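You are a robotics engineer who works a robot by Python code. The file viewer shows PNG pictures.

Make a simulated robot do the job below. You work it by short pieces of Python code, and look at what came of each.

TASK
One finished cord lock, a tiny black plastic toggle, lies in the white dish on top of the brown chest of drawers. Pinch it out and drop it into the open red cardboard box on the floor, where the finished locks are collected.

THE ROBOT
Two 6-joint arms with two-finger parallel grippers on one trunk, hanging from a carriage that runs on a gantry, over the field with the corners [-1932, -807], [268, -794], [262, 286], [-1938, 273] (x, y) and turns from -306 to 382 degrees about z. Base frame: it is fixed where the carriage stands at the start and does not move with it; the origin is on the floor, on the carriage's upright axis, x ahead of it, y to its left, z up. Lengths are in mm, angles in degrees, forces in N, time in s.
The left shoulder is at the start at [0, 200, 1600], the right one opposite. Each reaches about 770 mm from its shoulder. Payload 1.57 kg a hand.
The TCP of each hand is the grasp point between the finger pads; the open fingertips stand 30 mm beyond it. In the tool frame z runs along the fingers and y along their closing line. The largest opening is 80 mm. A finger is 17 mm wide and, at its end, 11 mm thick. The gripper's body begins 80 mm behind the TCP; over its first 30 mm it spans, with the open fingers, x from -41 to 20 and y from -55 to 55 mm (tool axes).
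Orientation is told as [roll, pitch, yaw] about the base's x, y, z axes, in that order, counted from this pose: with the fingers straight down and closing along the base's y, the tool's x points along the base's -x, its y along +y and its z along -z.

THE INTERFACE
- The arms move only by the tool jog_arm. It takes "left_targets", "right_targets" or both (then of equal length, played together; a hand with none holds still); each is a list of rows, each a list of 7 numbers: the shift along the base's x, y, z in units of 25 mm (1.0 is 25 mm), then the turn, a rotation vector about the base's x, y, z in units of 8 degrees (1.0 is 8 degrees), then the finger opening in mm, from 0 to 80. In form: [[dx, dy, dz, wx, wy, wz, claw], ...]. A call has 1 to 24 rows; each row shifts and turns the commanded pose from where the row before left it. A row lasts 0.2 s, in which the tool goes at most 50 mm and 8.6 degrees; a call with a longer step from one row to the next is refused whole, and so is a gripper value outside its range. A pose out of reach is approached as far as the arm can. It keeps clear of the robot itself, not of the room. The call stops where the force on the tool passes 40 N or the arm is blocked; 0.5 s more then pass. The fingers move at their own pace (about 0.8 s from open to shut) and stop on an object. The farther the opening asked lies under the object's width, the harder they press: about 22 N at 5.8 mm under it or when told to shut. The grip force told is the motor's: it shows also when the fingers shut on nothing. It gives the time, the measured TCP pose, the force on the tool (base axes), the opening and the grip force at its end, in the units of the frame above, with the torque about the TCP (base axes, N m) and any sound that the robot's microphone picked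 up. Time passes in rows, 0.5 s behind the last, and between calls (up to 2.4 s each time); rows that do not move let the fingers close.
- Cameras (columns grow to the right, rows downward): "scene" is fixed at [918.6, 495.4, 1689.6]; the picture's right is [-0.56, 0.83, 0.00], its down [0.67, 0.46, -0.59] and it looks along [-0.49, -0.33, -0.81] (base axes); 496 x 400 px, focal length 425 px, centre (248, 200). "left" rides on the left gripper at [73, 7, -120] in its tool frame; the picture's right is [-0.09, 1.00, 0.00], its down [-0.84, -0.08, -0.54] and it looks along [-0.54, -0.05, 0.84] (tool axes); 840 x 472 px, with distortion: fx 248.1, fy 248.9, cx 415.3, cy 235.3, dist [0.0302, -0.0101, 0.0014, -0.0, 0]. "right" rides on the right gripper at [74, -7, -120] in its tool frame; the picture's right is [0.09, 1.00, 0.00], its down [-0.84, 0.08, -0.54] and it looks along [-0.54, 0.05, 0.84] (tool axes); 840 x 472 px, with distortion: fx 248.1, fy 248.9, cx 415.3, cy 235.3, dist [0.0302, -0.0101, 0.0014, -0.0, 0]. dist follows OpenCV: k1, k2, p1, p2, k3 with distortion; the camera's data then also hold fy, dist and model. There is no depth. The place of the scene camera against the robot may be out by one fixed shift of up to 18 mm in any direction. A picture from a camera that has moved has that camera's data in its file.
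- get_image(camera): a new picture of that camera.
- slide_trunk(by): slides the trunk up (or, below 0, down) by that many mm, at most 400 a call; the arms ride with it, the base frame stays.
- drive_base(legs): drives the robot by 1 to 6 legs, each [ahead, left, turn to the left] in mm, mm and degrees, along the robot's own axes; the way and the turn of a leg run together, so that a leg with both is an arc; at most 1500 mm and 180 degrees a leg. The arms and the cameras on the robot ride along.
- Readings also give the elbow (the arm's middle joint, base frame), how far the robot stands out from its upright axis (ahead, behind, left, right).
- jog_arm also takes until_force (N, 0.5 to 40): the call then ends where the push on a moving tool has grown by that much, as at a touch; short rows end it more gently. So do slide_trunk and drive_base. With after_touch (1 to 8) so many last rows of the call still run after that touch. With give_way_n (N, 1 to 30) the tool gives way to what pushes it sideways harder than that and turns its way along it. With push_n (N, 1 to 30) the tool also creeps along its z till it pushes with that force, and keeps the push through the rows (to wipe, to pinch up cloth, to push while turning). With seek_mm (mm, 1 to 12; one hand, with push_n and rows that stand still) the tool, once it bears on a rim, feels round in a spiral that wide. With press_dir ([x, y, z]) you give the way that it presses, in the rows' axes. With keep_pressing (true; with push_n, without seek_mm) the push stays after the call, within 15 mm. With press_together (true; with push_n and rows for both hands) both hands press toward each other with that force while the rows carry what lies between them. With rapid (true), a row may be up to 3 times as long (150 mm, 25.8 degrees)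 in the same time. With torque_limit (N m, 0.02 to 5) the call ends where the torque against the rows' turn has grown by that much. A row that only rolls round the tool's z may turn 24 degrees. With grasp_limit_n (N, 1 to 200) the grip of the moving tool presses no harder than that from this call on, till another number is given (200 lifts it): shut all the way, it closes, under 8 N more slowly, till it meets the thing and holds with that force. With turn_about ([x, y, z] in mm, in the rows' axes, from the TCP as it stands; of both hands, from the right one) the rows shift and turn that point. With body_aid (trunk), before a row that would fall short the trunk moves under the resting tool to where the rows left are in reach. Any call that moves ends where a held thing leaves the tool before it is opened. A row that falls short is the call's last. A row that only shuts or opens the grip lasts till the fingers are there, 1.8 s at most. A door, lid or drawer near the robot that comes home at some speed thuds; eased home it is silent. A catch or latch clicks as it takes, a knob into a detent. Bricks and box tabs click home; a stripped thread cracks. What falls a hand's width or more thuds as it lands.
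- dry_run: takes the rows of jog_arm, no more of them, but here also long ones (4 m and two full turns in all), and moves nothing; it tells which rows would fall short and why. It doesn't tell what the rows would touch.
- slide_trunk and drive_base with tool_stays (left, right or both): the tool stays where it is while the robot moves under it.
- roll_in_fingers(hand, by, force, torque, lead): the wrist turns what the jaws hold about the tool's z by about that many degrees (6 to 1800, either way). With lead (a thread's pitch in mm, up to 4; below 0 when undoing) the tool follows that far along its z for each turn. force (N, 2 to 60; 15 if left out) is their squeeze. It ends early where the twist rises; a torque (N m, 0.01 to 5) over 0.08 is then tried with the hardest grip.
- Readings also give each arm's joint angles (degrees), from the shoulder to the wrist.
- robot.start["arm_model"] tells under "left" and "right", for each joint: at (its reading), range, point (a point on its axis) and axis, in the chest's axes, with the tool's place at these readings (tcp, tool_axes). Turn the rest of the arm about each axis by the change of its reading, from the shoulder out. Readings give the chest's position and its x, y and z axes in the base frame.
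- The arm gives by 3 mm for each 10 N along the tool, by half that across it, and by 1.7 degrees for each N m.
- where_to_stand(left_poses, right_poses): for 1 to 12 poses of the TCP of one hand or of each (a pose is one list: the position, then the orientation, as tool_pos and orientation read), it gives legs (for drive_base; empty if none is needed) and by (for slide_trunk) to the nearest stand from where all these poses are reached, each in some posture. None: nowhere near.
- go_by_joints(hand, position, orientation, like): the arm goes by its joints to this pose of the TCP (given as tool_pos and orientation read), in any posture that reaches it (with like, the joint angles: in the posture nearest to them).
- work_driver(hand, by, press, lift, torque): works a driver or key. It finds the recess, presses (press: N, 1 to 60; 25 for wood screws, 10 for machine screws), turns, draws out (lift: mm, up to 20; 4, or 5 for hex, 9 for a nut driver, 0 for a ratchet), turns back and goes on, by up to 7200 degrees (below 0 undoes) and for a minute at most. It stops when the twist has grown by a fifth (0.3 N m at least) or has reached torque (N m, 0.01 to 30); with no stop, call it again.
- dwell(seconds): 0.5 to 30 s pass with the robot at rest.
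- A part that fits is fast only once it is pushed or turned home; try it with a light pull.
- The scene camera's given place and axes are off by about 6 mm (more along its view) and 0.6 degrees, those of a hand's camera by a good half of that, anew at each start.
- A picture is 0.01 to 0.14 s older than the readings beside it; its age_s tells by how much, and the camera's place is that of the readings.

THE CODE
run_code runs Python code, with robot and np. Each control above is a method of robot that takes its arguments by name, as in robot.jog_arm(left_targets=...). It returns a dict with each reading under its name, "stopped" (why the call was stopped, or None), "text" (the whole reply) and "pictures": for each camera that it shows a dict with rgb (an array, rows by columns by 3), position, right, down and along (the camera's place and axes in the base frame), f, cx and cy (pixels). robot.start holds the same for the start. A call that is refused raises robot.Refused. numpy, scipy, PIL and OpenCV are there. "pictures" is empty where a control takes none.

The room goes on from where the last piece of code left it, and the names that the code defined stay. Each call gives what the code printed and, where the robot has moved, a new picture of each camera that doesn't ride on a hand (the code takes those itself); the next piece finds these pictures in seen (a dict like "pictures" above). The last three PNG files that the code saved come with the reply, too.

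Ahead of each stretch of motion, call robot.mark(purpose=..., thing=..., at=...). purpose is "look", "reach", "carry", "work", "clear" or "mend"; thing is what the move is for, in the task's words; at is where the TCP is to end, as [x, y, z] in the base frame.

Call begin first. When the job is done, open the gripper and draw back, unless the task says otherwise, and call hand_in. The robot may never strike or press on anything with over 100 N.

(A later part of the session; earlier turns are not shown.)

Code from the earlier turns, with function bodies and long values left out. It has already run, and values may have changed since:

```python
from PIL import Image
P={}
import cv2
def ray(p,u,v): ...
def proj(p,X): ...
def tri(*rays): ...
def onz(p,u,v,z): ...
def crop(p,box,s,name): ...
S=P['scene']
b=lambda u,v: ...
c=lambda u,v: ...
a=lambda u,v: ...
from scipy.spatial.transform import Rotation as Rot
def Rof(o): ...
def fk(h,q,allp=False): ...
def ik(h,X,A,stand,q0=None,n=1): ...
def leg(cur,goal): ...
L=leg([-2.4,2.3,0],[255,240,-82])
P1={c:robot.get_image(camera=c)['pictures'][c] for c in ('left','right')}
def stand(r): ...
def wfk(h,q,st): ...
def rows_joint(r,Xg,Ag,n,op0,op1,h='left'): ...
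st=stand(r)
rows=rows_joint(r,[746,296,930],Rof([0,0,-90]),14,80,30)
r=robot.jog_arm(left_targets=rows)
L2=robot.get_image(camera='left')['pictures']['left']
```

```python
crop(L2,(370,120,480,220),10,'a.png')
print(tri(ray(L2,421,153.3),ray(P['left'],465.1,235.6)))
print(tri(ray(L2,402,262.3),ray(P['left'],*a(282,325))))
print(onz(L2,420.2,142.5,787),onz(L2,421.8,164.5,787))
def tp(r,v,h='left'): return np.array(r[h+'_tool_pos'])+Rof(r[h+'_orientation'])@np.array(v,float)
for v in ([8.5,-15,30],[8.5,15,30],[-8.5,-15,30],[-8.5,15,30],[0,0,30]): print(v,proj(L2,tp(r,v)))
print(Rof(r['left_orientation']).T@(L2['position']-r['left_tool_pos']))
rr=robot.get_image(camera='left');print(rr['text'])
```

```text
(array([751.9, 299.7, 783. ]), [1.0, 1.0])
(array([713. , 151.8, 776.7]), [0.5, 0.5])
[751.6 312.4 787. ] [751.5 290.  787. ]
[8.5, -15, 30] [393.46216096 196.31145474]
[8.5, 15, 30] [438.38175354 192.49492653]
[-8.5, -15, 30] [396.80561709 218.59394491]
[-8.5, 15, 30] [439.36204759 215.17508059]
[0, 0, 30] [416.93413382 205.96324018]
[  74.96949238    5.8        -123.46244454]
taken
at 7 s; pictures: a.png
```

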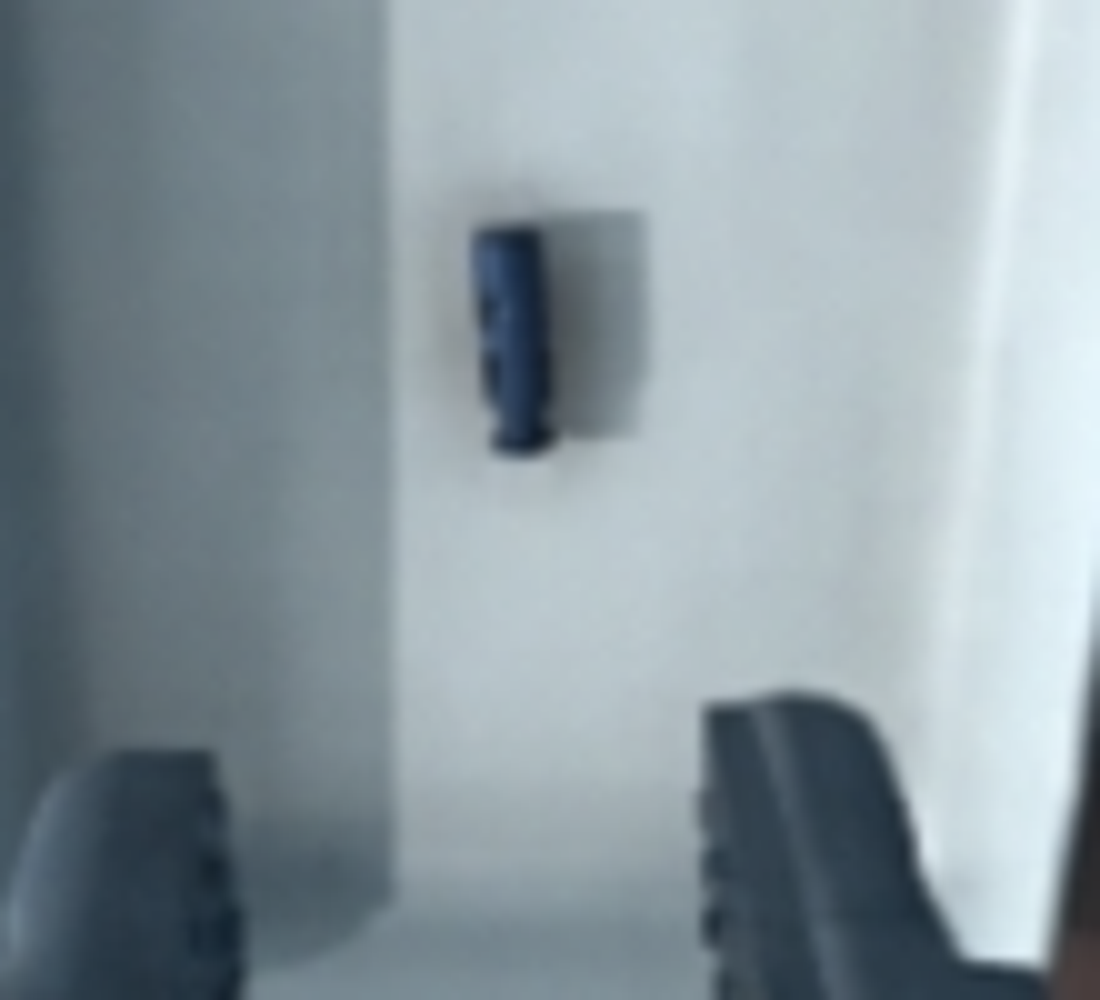

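```python
robot.mark(purpose='reach',thing='cord lock in the white dish',at=[752,300,811])
r=robot.slide_trunk(by=-92);print(r['text'])
L3=robot.get_image(camera='left')['pictures']['left'];crop(L3,(360,130,480,240),9,'a.png')
print(L3['position'],proj(L3,[751.9,299.7,783]))
```

```text
clock: 9.0
left_tool_pos: [746.4, 296.1, 836.4]
left_orientation: [-0.1, -0.1, -90.0]
left_force: [0.3, 0.2, -0.2]
left_wrist_torque: [-0.01, -0.01, -0.01]
left_opening: 29.6
left_grip_force: 0.0
left_joint angles: [83.2, 22.4, 0.0, 26.3, 0.1, -48.8, -93.7]
left_elbow: [592.0, 288.0, 1238.3]
right_tool_pos: [318.6, -88.2, 913.2]
right_orientation: [0.1, 0.0, -79.6]
right_force: [-0.1, -0.5, -0.3]
right_wrist_torque: [0.05, 0.01, -0.01]
right_opening: 79.7
right_grip_force: 0.0
right_joint angles: [-31.8, 40.2, 0.0, 15.0, 0.0, -55.2, 31.8]
right_elbow: [202.5, 44.8, 1299.5]
trunk travel left (down, up): [-508.0, 128.0]
robot x, y, heading: [245.8, 237.5, -79.5]
stands out: [386.0, 94.0, 542.0, 287.0]
chest position: [250.8, 240.6, 1508.5]
chest axes: [[0.1809, -0.9835, 0.0], [0.9835, 0.1809, -0.0001], [0.0001, 0.0, 1.0]]
[752.8 371.  956.7] [422.97448044 188.96453736]
at 9 s; pictures: scene, a.png
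```

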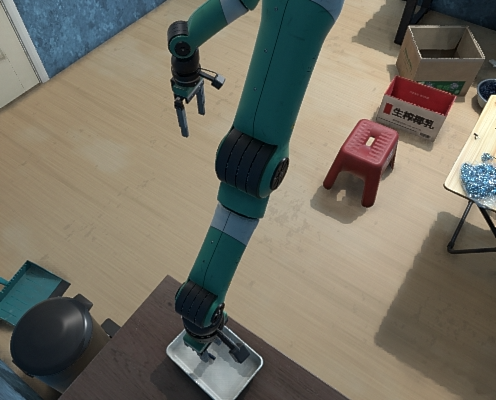

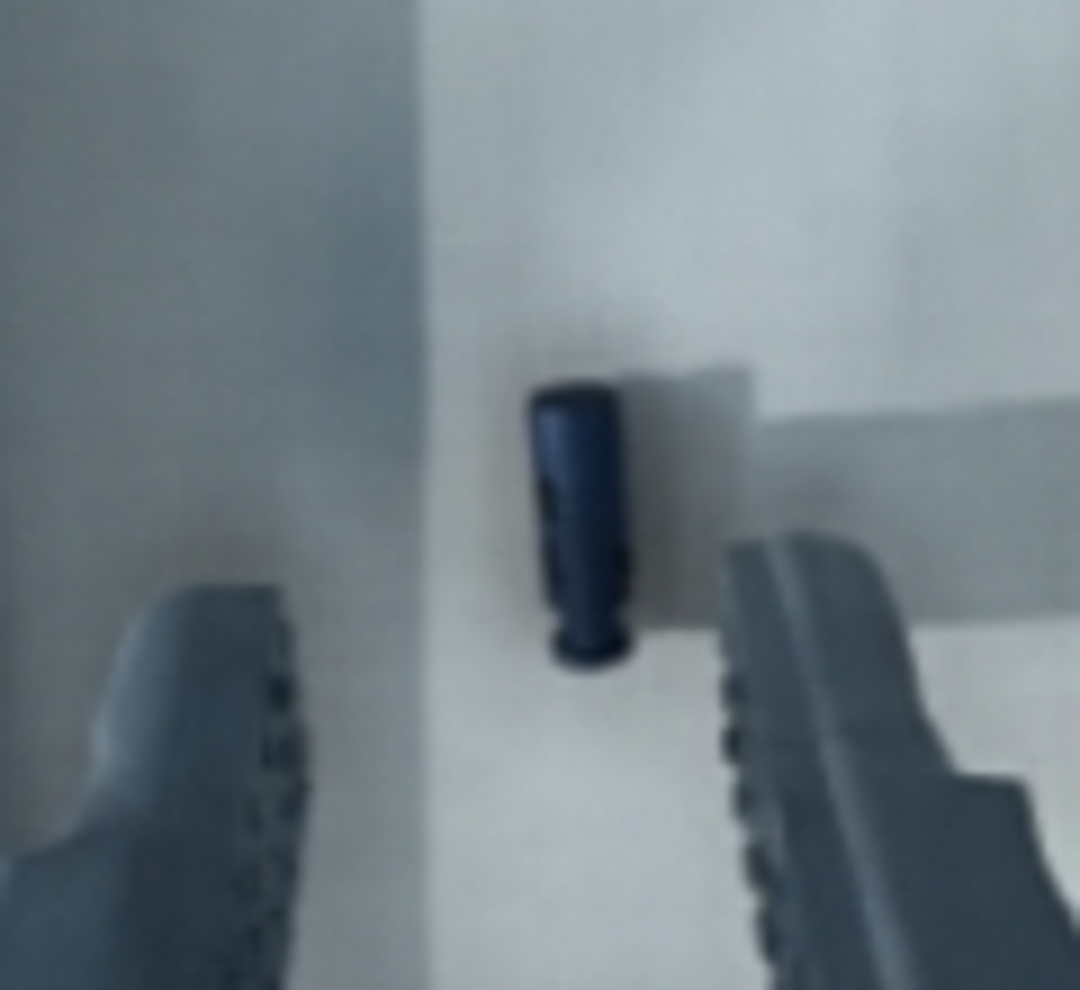

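```python
g=lambda u,v:(360+u/9-.5,130+v/9-.5)
print(tri(ray(L3,*g(584,528)),ray(L2,421,153.5),ray(P['left'],465.1,235.6)),tri(ray(L3,*g(584,528)),ray(L2,421,153.5)))
print('ends',onz(L3,*g(575,395),783),onz(L3,*g(591,610),783),onz(L3,*g(594,655),783))
zt=L3['position'][2]-150
print('tips',onz(L3,*g(282,586),zt),onz(L3,*g(724,546),zt))
print(robot.dry_run(left_targets=[[.13,.05,.05,0,0,0,24]]*2)['text'])
```

```text
(array([752.4, 299.7, 782.6]), [0.7, 1.0, 0.9]) (array([752.3, 300.9, 784.6]), [0.7, 0.7])
ends [753.1 311.5 783. ] [753.1 292.9 783. ] [753.  288.8 783. ]
tips [730.9 307.5 806.7] [762.8 307.6 806.7]
every row is in reach
at 9 s; pictures: scene
```

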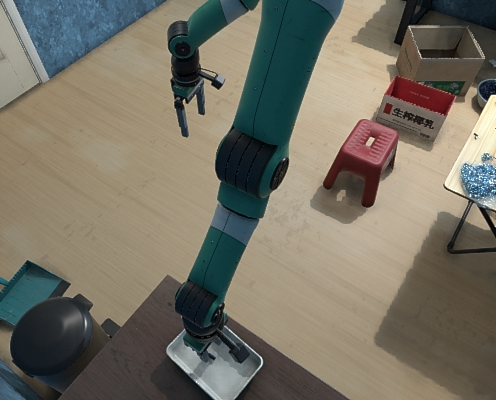

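```python
robot.mark(purpose='reach',thing='cord lock in the white dish',at=[752.6,299,810])
r=robot.jog_arm(left_targets=[[.124,.04,.09,0,0,0,24]]*2);print(r['left_tool_pos'],r['left_joint angles'],r['chest position'])
r=robot.slide_trunk(by=-28,until_force=3);print(r['text'])
L4=robot.get_image(camera='left')['pictures']['left'];crop(L4,(360,140,480,250),9,'a.png');print(L4['position'])
```

```text
[750.5, 297.9, 840.3] [83.5, 22.7, 0.0, 27.3, 0.1, -50.1, -94.0] [250.8, 240.6, 1508.5]
clock: 12.4
left_tool_pos: [751.9, 297.4, 813.6]
left_orientation: [0.0, -0.1, -90.0]
left_force: [0.0, -0.2, 0.0]
left_wrist_torque: [0.0, 0.0, 0.0]
left_opening: 23.5
left_grip_force: 0.2
left_joint angles: [83.5, 22.0, 0.0, 29.4, 0.1, -51.4, -93.9]
left_elbow: [590.5, 285.1, 1214.5]
right_tool_pos: [318.5, -88.1, 884.7]
right_orientation: [0.0, 0.1, -79.6]
right_force: [0.8, 0.2, 0.0]
right_wrist_torque: [0.05, 0.0, -0.03]
right_opening: 79.7
right_grip_force: 0.1
right_joint angles: [-31.8, 40.4, 0.0, 15.0, 0.0, -55.6, 31.8]
right_elbow: [205.0, 38.6, 1271.5]
trunk travel left (down, up): [-481.0, 155.0]
robot x, y, heading: [245.8, 237.5, -79.5]
stands out: [387.0, 94.0, 548.0, 286.0]
chest position: [249.9, 240.2, 1479.5]
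chest axes: [[0.1809, -0.9835, 0.0], [0.9835, 0.1809, 0.0], [0.0, 0.0, 1.0]]
stopped: the force on the tool changed by as much as was asked; the commanded pose is now the measured one
[758.5 373.2 934.9]
at 12 s; pictures: scene, a.png
```

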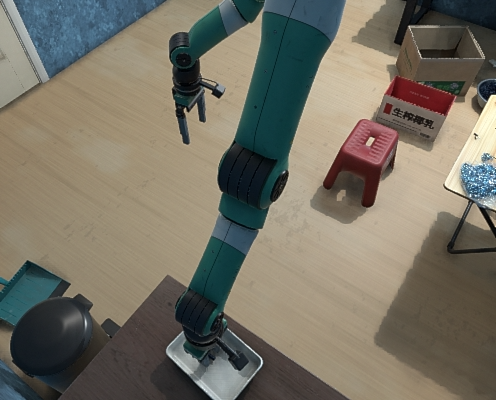

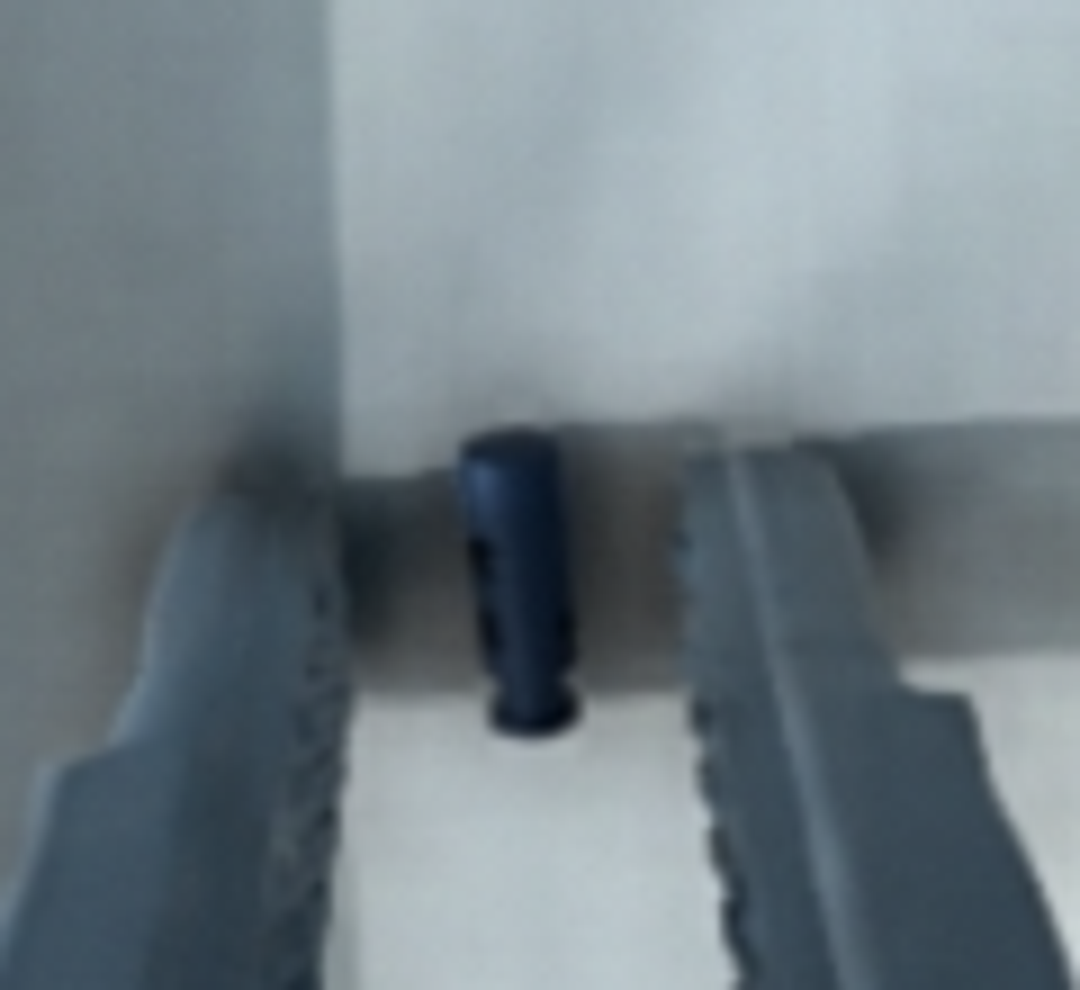

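```python
g4=lambda u,v:(360+u/9-.5,140+v/9-.5)
r4=ray(L4,*g4(522,584))
print(tri(r4,ray(L2,421,153.5)),tri(r4,ray(L3,*g(584,527))),tri(r4,ray(P['left'],465.1,235.6)))
Image.fromarray(L4['rgb']).resize((1680,944),Image.BICUBIC).save('left.png')
```

```text
(array([752.5, 300.2, 782.5]), [1.0, 1.0]) (array([753.2, 299.3, 780.9]), [0.2, 0.2]) (array([753.6, 299.4, 782.2]), [0.4, 0.4])
at 12 s; pictures: left.png
```

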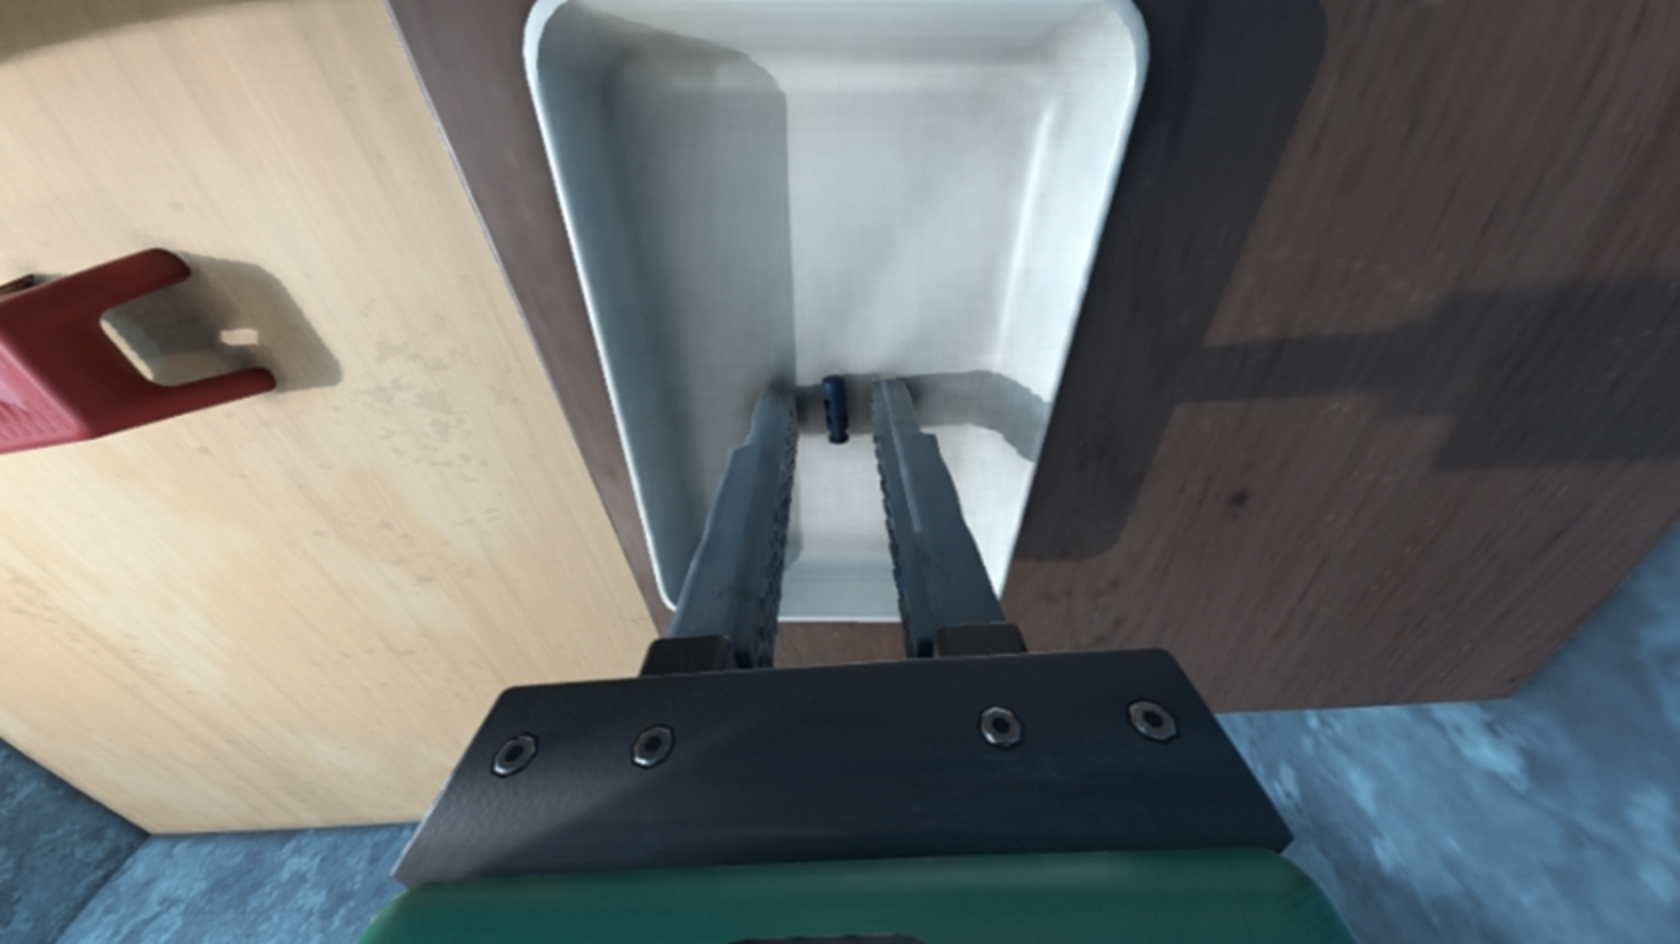

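```python
ims=[Image.fromarray(p['rgb']).crop((325,175,505,215)).resize((1620,360),Image.BICUBIC) for p in (P1['left'],L2,L4)]
o=Image.new('RGB',(1620,1080))
for i,m in enumerate(ims):o.paste(m,(0,360*i))
o.save('a.png')
```

```text
at 12 s; pictures: a.png
```

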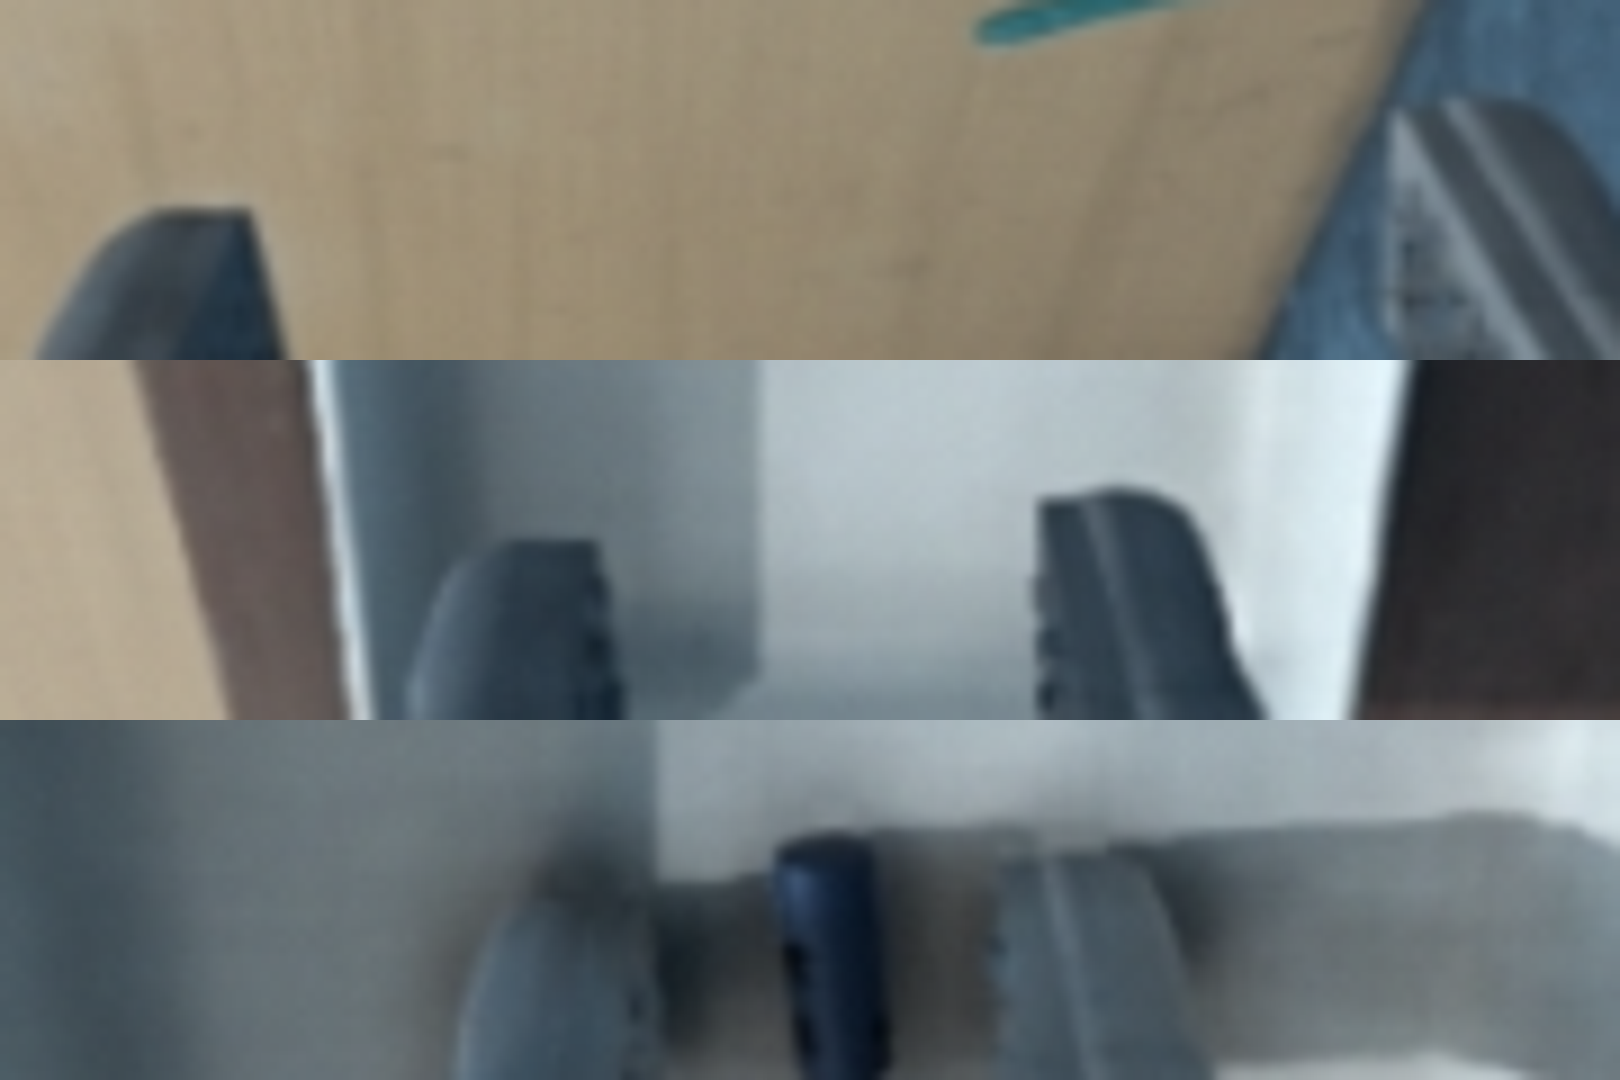

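```python
def ortho(p,z,x0,x1,y0,y1,s):
    xs,ys=np.meshgrid(np.arange(x0,x1,s),np.arange(y1,y0,-s))
    d=np.stack([xs,ys,np.full_like(xs,z)],-1).reshape(-1,3)-p['position']
    cc=d@np.array([p['right'],p['down'],p['along']]).T
    K=np.array([[p['f'],0,p['cx']],[0,p['fy'],p['cy']],[0,0,1]])
    uv=cv2.projectPoints(cc,np.zeros(3),np.zeros(3),K,np.array(p['dist'],float))[0].reshape(*xs.shape,2).astype(np.float32)
    return cv2.remap(p['rgb'],uv[...,0],uv[...,1],cv2.INTER_CUBIC)
O=[ortho(p,780.,640.,1120.,80.,400.,.6) for p in (L2,L3,L4)]
Image.fromarray(np.vstack([np.hstack(O[:2]),np.hstack([O[2],O[2]*0])])).save('a.png')
def dark(p,X):
    u,v=proj(p,X);G=cv2.GaussianBlur(p['rgb'].astype(np.float32).mean(2),(0,0),1.5);u0,v0=int(u)-7,int(v)-7
    w=cv2.resize(G[v0:v0+15,u0:u0+15],None,fx=10,fy=10,interpolation=cv2.INTER_LANCZOS4);j,i=np.unravel_index(w.argmin(),w.shape)
    return u0+(i+.5)/10-.5,v0+(j+.5)/10-.5
k1=onz(L2,402,262.3,780);k2=onz(L2,554.8,187,780)
for z in (774,777,780,783,786):
    print(z,[round(float(np.linalg.norm(onz(p,*dark(p,k2),z)[0]-p['position'][0])+p['position'][0]-onz(p,*q,z+6)[0]),2) for p,q in ((L2,(421,153.5)),(L3,g(584,527)),(L4,g4(522,584)))])
```

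```text
774 [152.9, 154.3, 154.8]
777 [151.2, 151.7, 151.9]
780 [149.6, 149.2, 149.0]
783 [147.9, 146.6, 146.1]
786 [146.3, 144.1, 143.2]
at 12 s; pictures: a.png
```

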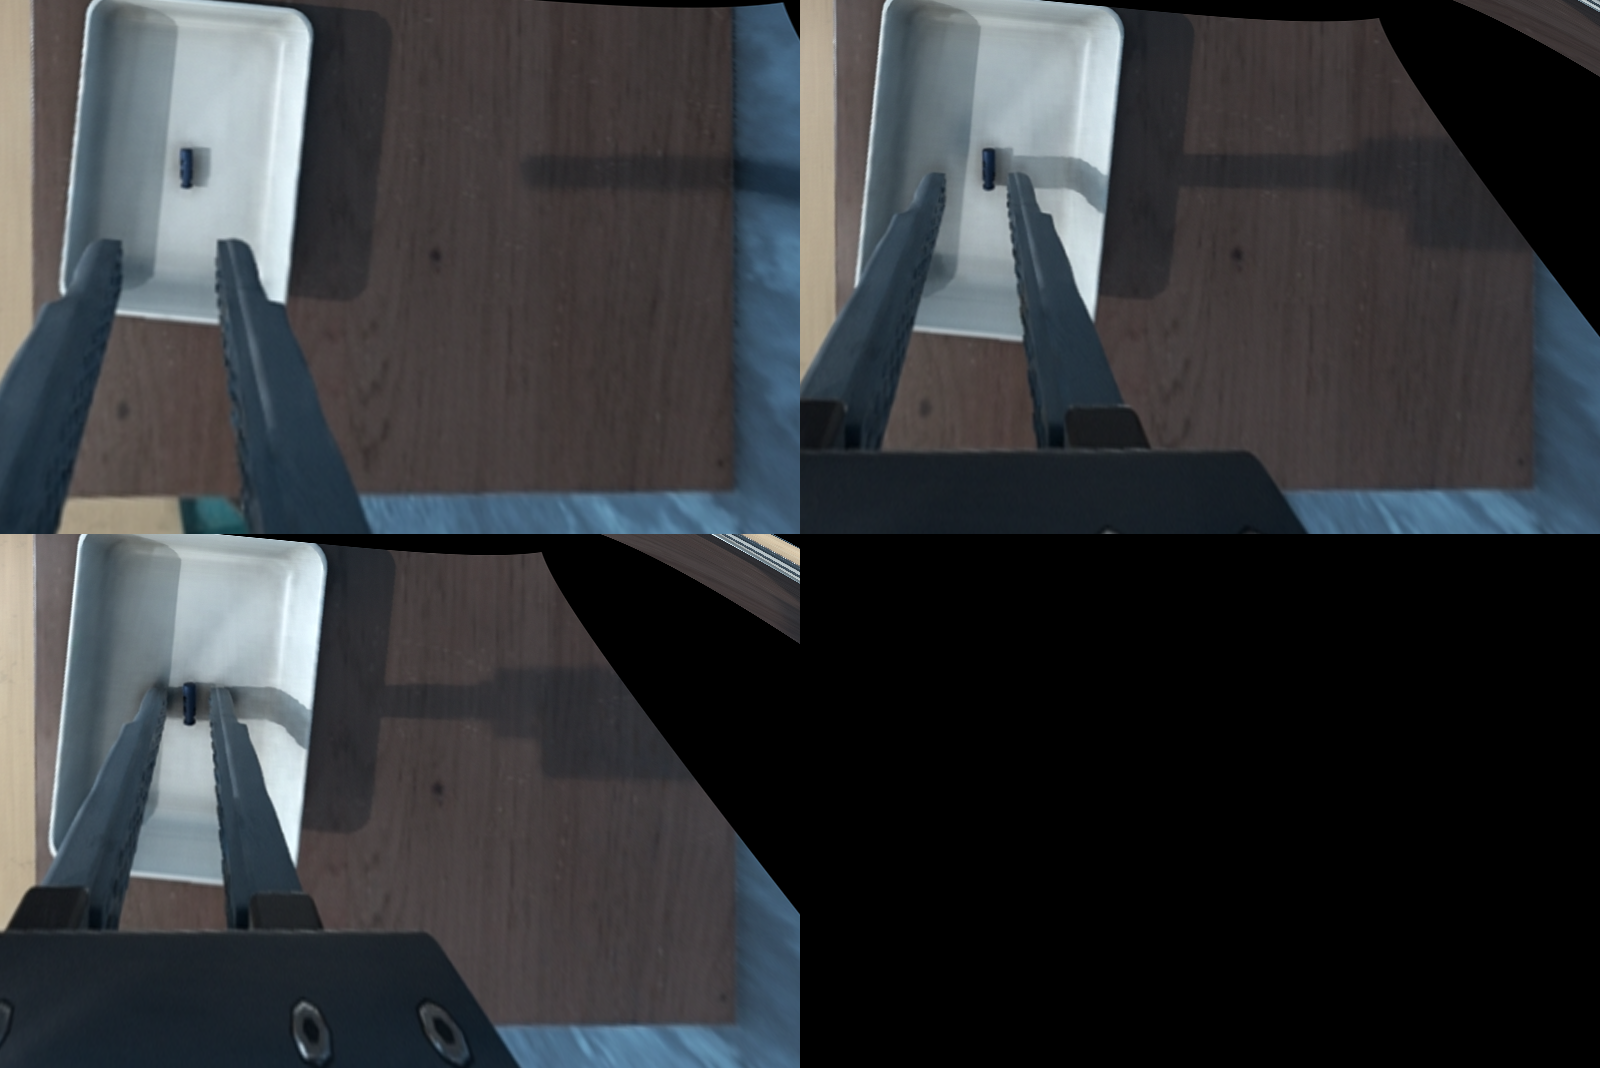

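```python
robot.mark(purpose='reach',thing='cord lock',at=[752,298,813])
r=robot.jog_arm(left_targets=[[0,0,-.028,0,0,0,14],[0,0,0,0,0,0,0],[0,0,0,0,0,0,0]],grasp_limit_n=10);print(r['text'])
L5=robot.get_image(camera='left')['pictures']['left'];crop(L5,(360,140,480,250),9,'a.png')
```

```text
clock: 13.9
left_tool_pos: [752.4, 298.5, 814.1]
left_orientation: [0.0, -0.1, -90.0]
left_force: [0.9, 0.2, 0.1]
left_mean force: [-0.17, 0.27, 0.59]
left_wrist_torque: [0.03, -0.03, 0.01]
left_opening: 6.8
left_grip_force: 10.4
left_joint angles: [83.7, 21.5, 0.0, 30.3, 0.1, -51.8, -94.2]
left_elbow: [589.2, 286.3, 1213.3]
right_tool_pos: [318.6, -88.1, 884.8]
right_orientation: [0.0, 0.1, -79.6]
right_force: [0.1, -0.2, -0.5]
right_mean force: [0.01, 0.03, 0.07]
right_wrist_torque: [0.02, -0.03, -0.01]
right_opening: 79.7
right_grip_force: 0.0
right_joint angles: [-31.8, 40.4, 0.0, 15.0, 0.0, -55.6, 31.8]
right_elbow: [205.0, 38.6, 1271.5]
left joints allow a turn about the tool's z of: [70.0, -260.0]
trunk travel left (down, up): [-481.0, 155.0]
robot x, y, heading: [245.8, 237.5, -79.5]
stands out: [387.0, 94.0, 548.0, 286.0]
chest position: [249.9, 240.2, 1479.6]
chest axes: [[0.1809, -0.9835, 0.0], [0.9835, 0.1809, 0.0], [0.0, 0.0, 1.0]]
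at 14 s; pictures: scene, a.png
```

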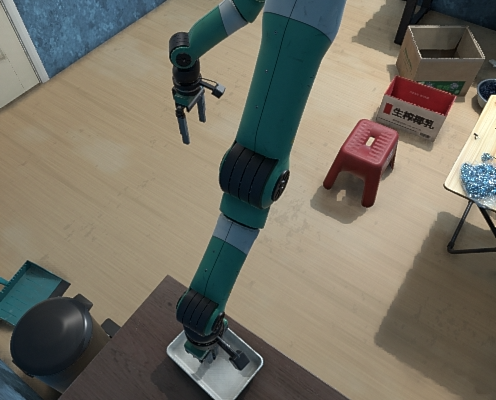

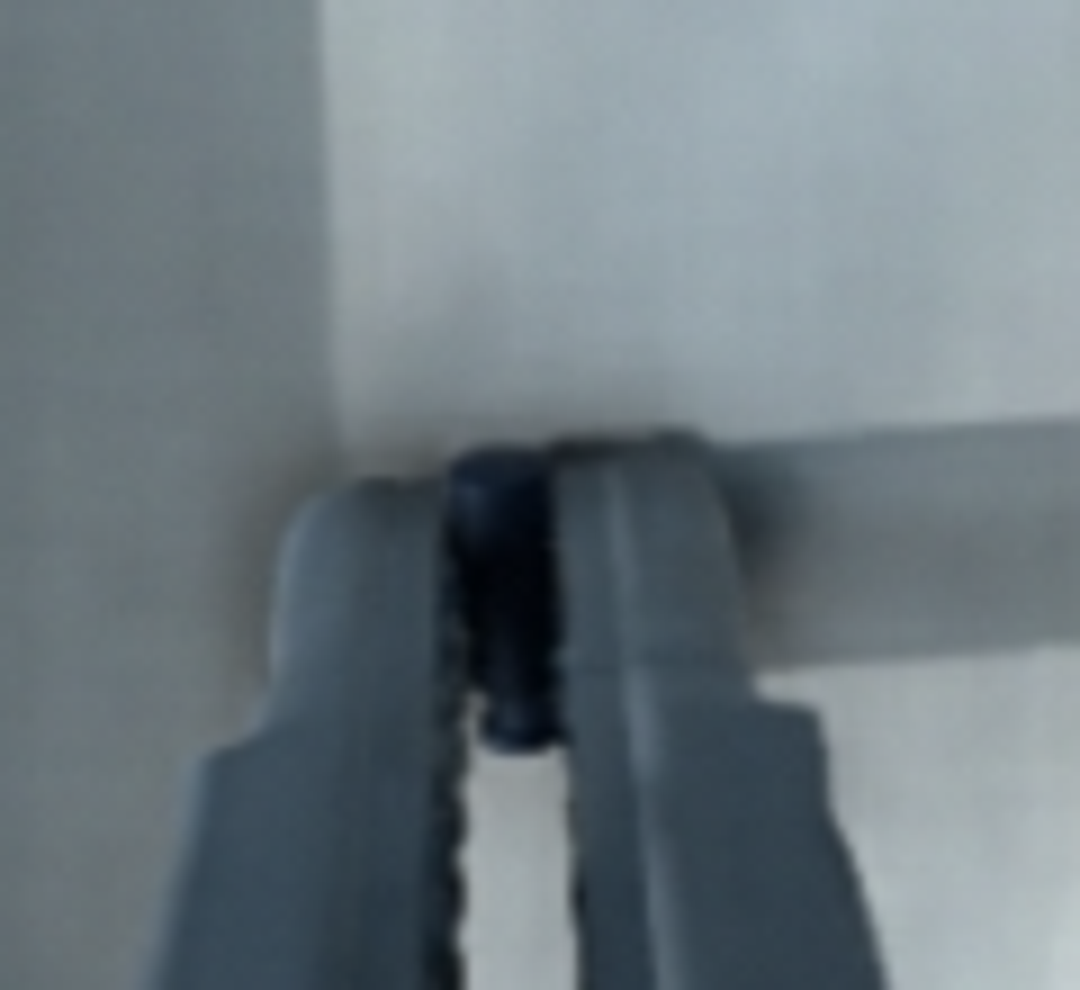

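```python
robot.mark(purpose='carry',thing='cord lock',at=[752,298,904])
r=robot.slide_trunk(by=90);print(r['text'])
L6=robot.get_image(camera='left')['pictures']['left'];crop(L6,(320,100,520,260),6,'a.png')
```

```text
clock: 15.7
left_tool_pos: [751.7, 298.3, 904.0]
left_orientation: [0.0, -0.1, -90.0]
left_force: [0.1, -0.5, 0.4]
left_wrist_torque: [0.02, 0.02, 0.01]
left_opening: 6.8
left_grip_force: 10.5
left_joint angles: [83.7, 22.5, 0.0, 27.8, 0.1, -50.3, -94.1]
left_elbow: [592.2, 287.5, 1300.8]
right_tool_pos: [319.5, -87.4, 976.2]
right_orientation: [0.1, 0.0, -79.6]
right_force: [-0.5, 0.5, -0.1]
right_wrist_torque: [0.01, -0.02, -0.04]
right_opening: 79.7
right_grip_force: 0.2
right_joint angles: [-31.8, 40.4, 0.0, 14.8, 0.0, -55.2, 31.8]
right_elbow: [203.7, 40.6, 1363.8]
trunk travel left (down, up): [-571.0, 65.0]
robot x, y, heading: [245.8, 237.5, -79.5]
stands out: [386.0, 94.0, 548.0, 286.0]
chest position: [250.5, 241.1, 1570.7]
chest axes: [[0.1809, -0.9835, 0.0], [0.9835, 0.1809, 0.0001], [-0.0001, 0.0, 1.0]]
at 16 s; pictures: scene, a.png
```

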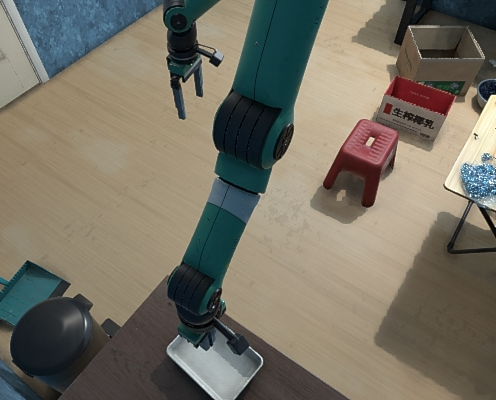

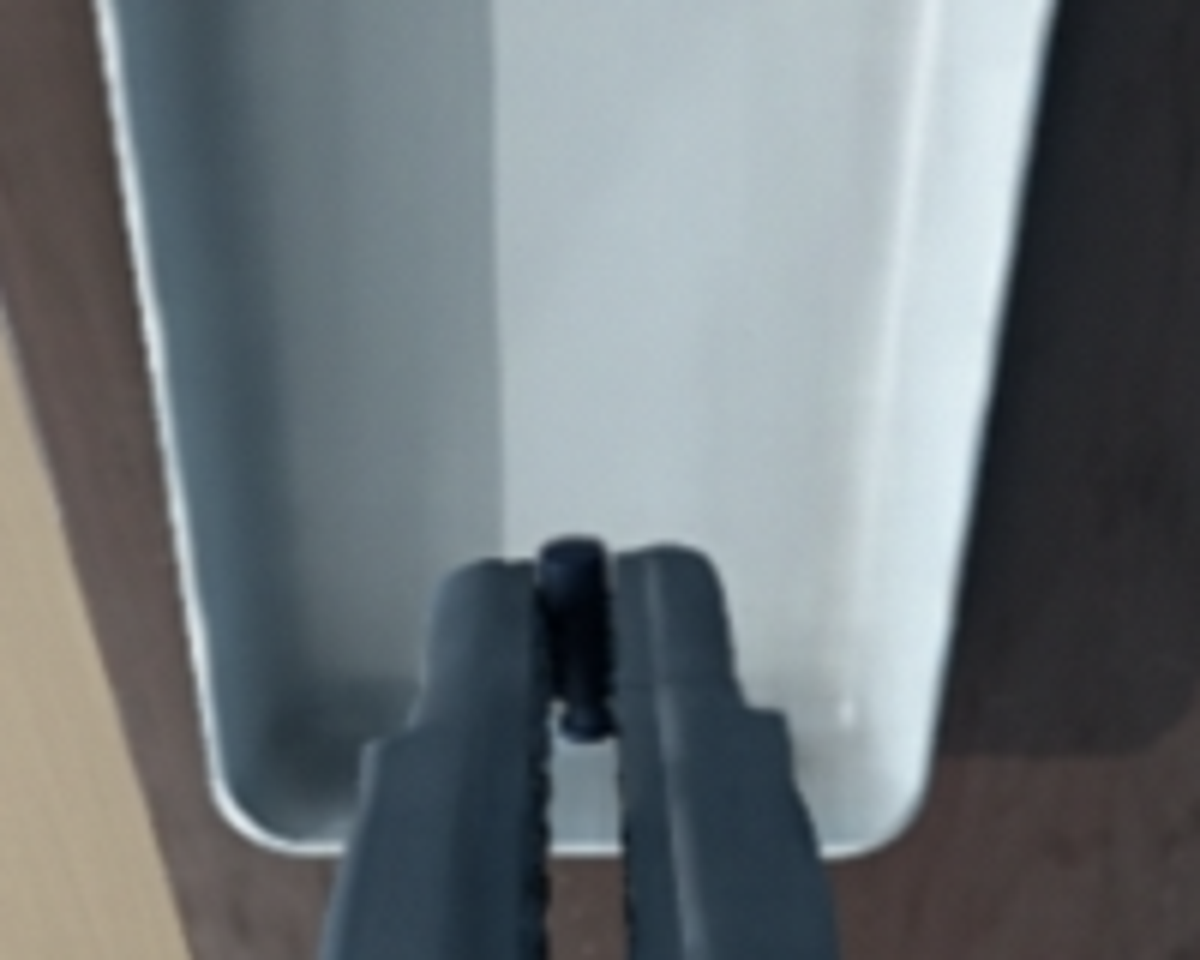

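```python
cur=r['robot x, y, heading'];L=leg(cur,[cur[0]-1499,256,cur[2]]);print(L)
robot.mark(purpose='carry',thing='cord lock to the red cardboard box',at=[-1070,225,250])
r=robot.drive_base(legs=[L]);print(r['text'])
P7={c:robot.get_image(camera=c)['pictures'][c] for c in ('left','right')}
for c_ in P7: Image.fromarray(P7[c_]['rgb']).resize((1680,944),Image.BICUBIC).save(c_+'.png')
```

```text
[-291.3612685026622, -1470.5277492167631, 0.0]
clock: 23.1
left_tool_pos: [-756.1, 322.6, 903.2]
left_orientation: [-0.1, 0.1, -89.5]
left_force: [0.0, -0.2, -0.8]
left_wrist_torque: [-0.01, 0.04, -0.02]
left_opening: 6.8
left_grip_force: 10.8
left_joint angles: [83.7, 22.4, 0.0, 27.9, 0.1, -50.4, -94.1]
left_elbow: [-912.9, 309.4, 1305.2]
right_tool_pos: [-1185.7, -67.8, 974.4]
right_orientation: [0.0, 0.0, -79.1]
right_force: [1.0, -0.3, -0.1]
right_wrist_torque: [0.0, -0.01, 0.03]
right_opening: 79.7
right_grip_force: 0.0
right_joint angles: [-31.8, 40.3, 0.0, 14.8, 0.0, -55.1, 31.8]
right_elbow: [-1303.5, 58.7, 1361.2]
trunk travel left (down, up): [-571.0, 65.0]
robot x, y, heading: [-1257.9, 263.6, -79.4]
stands out: [386.0, 94.0, 548.0, 286.0]
chest position: [-1258.2, 261.6, 1571.1]
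chest axes: [[0.1881, -0.9821, 0.0], [0.9821, 0.1881, 0.0002], [-0.0002, -0.0001, 1.0]]
at 23 s; pictures: scene, left.png, right.png
```

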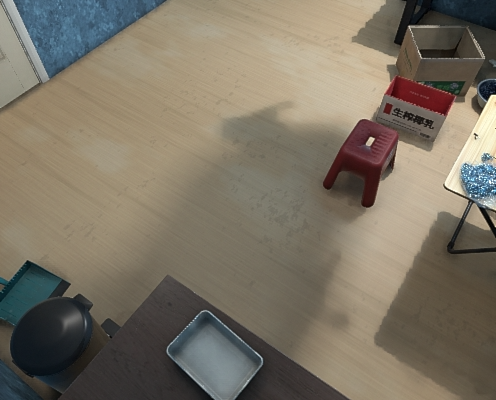

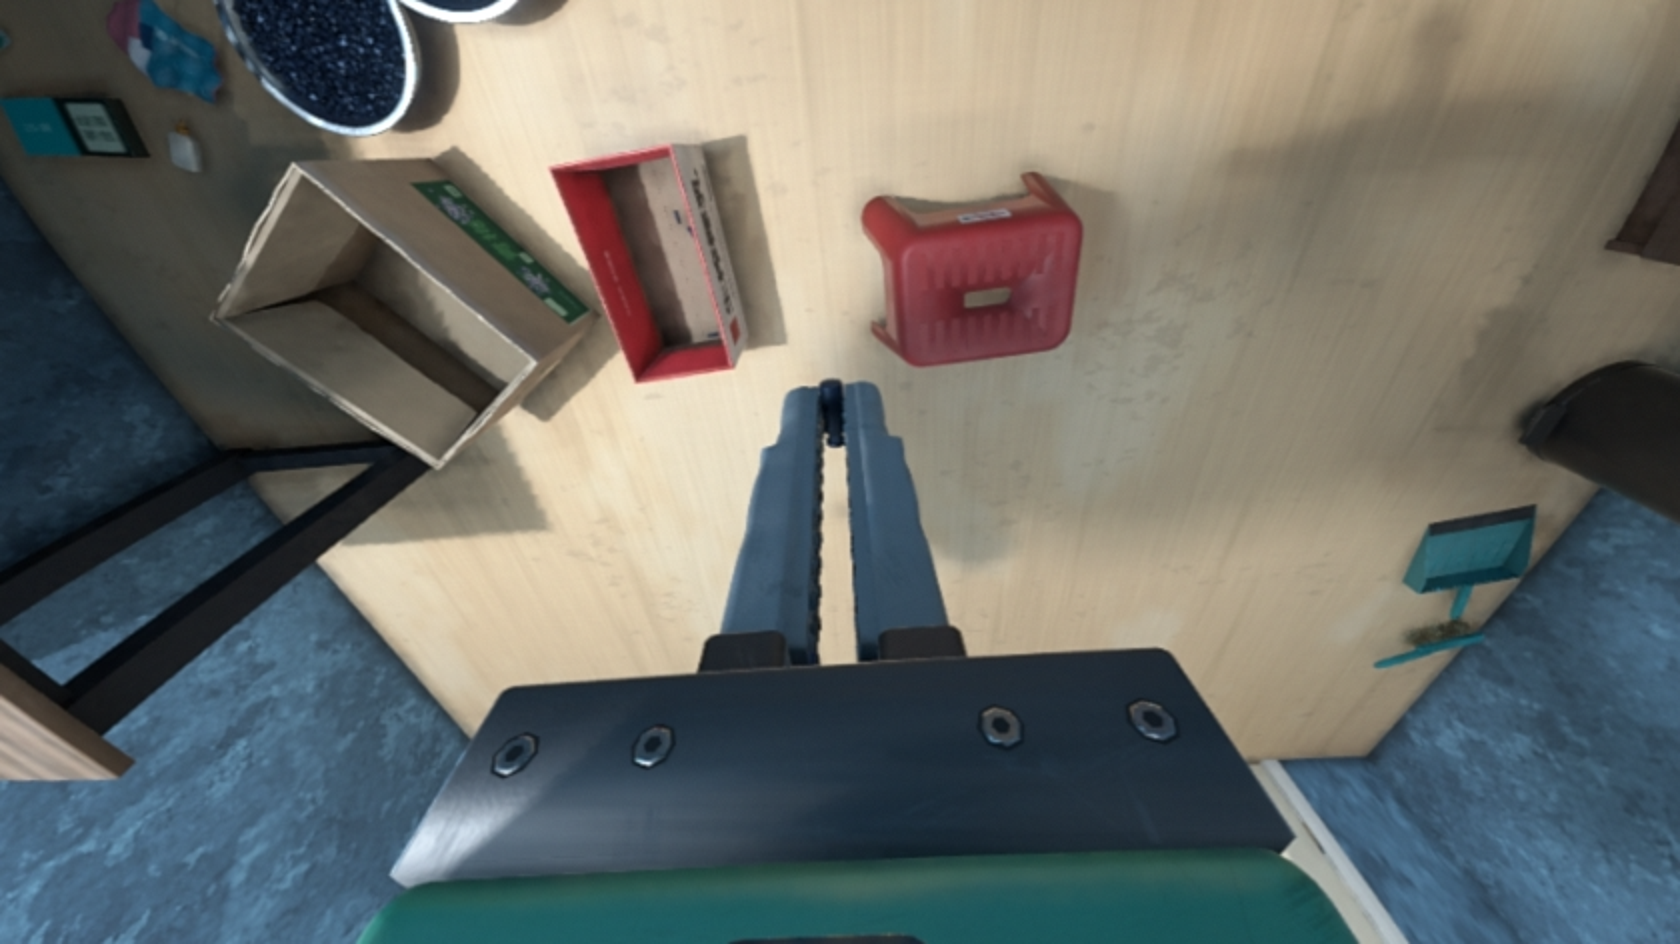

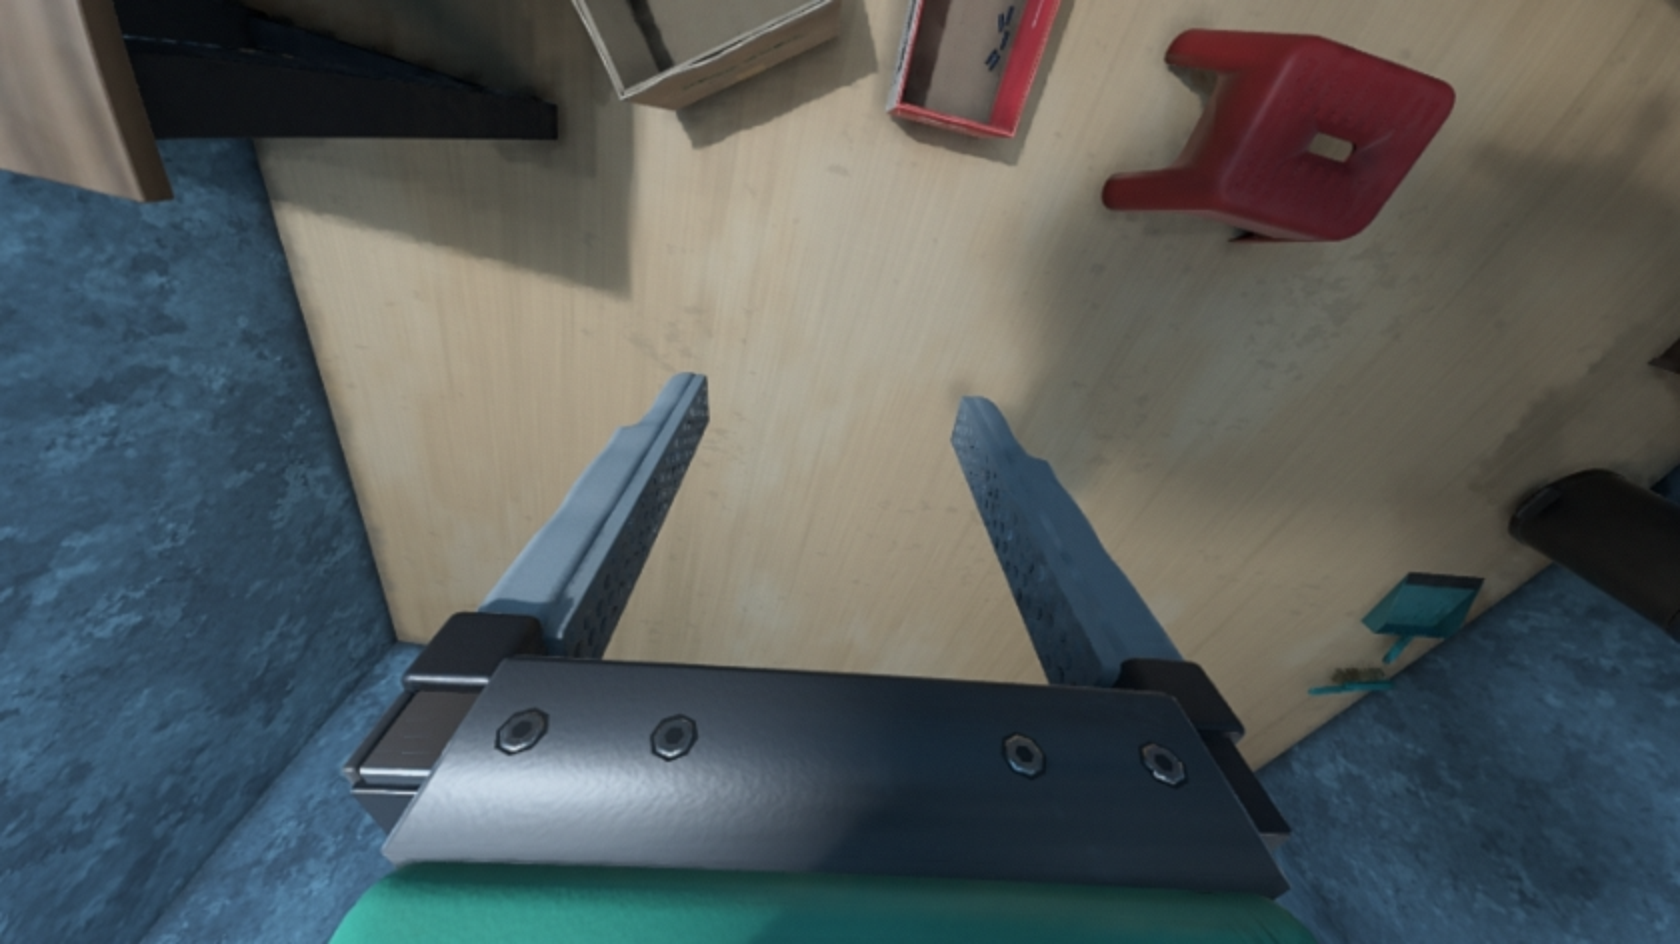

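```python
Lp,Rp=P7['left'],P7['right'];hh=lambda u,v:(u/2-.5,v/2-.5)
print('rim',tri(ray(Lp,*hh(637,382)),ray(Rp,*hh(892,111))),tri(ray(Lp,*hh(733,368)),ray(Rp,*hh(1014,137))))
for ql,qs in [((637,382),(292,525)),((733,368),(195,677)),((671,145),(688,845)),((551,167),(772,690))]:
    print(tri(ray(Lp,*hh(*ql)),ray(S,*c(*qs))),onz(Lp,*hh(*ql),195))
T=tri(ray(Lp,*hh(133,763)),ray(Rp,*hh(172,199)));T2=tri(ray(Lp,*hh(119,779)),ray(Rp,*hh(142,201)));print('table corner',T,T2)
print('edge',onz(Rp,*hh(117,0),T[0][2]),onz(Lp,*hh(0,641),T[0][2]),'other edge',onz(Rp,*hh(0,170),T2[0][2]))
print('leg foot',onz(Rp,*hh(556,138),0))
print('brown',tri(ray(Lp,*hh(437,468)),ray(Rp,*hh(622,98))))
crop(Lp,(260,60,390,200),8,'a.png');crop(Rp,(430,0,550,80),10,'b.png')
```

```text
rim (array([-1132.2,    71.5,   172.2]), [1.3, 1.3]) (array([-948. ,   91. ,  192.8]), [1.6, 1.6])
(array([-1114.6,    84.7,   215.6]), [4.1, 4.1]) [-1122.8    81.2   195. ]
(array([-947.3,   91.3,  203.1]), [4.5, 4.5]) [-948.4   93.   195. ]
(array([-966.5,  414.2,  211.3]), [3.9, 3.9]) [-971.2  418.5  195. ]
(array([-1137.2,   406.1,   213.9]), [0.0, 0.0]) [-1146.2   406.2   195. ]
table corner (array([-1634. ,  -151.6,   702.5]), [3.1, 3.1]) (array([-1632.4,  -151.7,   721.2]), [1.6, 1.6])
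edge [-1627.4   -42.3   702.5] [-1597.2    64.7   702.5] other edge [-1720.9  -155.7   721.2]
leg foot [-1689.   -126.2     0. ]
brown (array([-1487.9,   -22.9,   268.1]), [1.8, 1.8])
at 23 s; pictures: a.png, b.png
```

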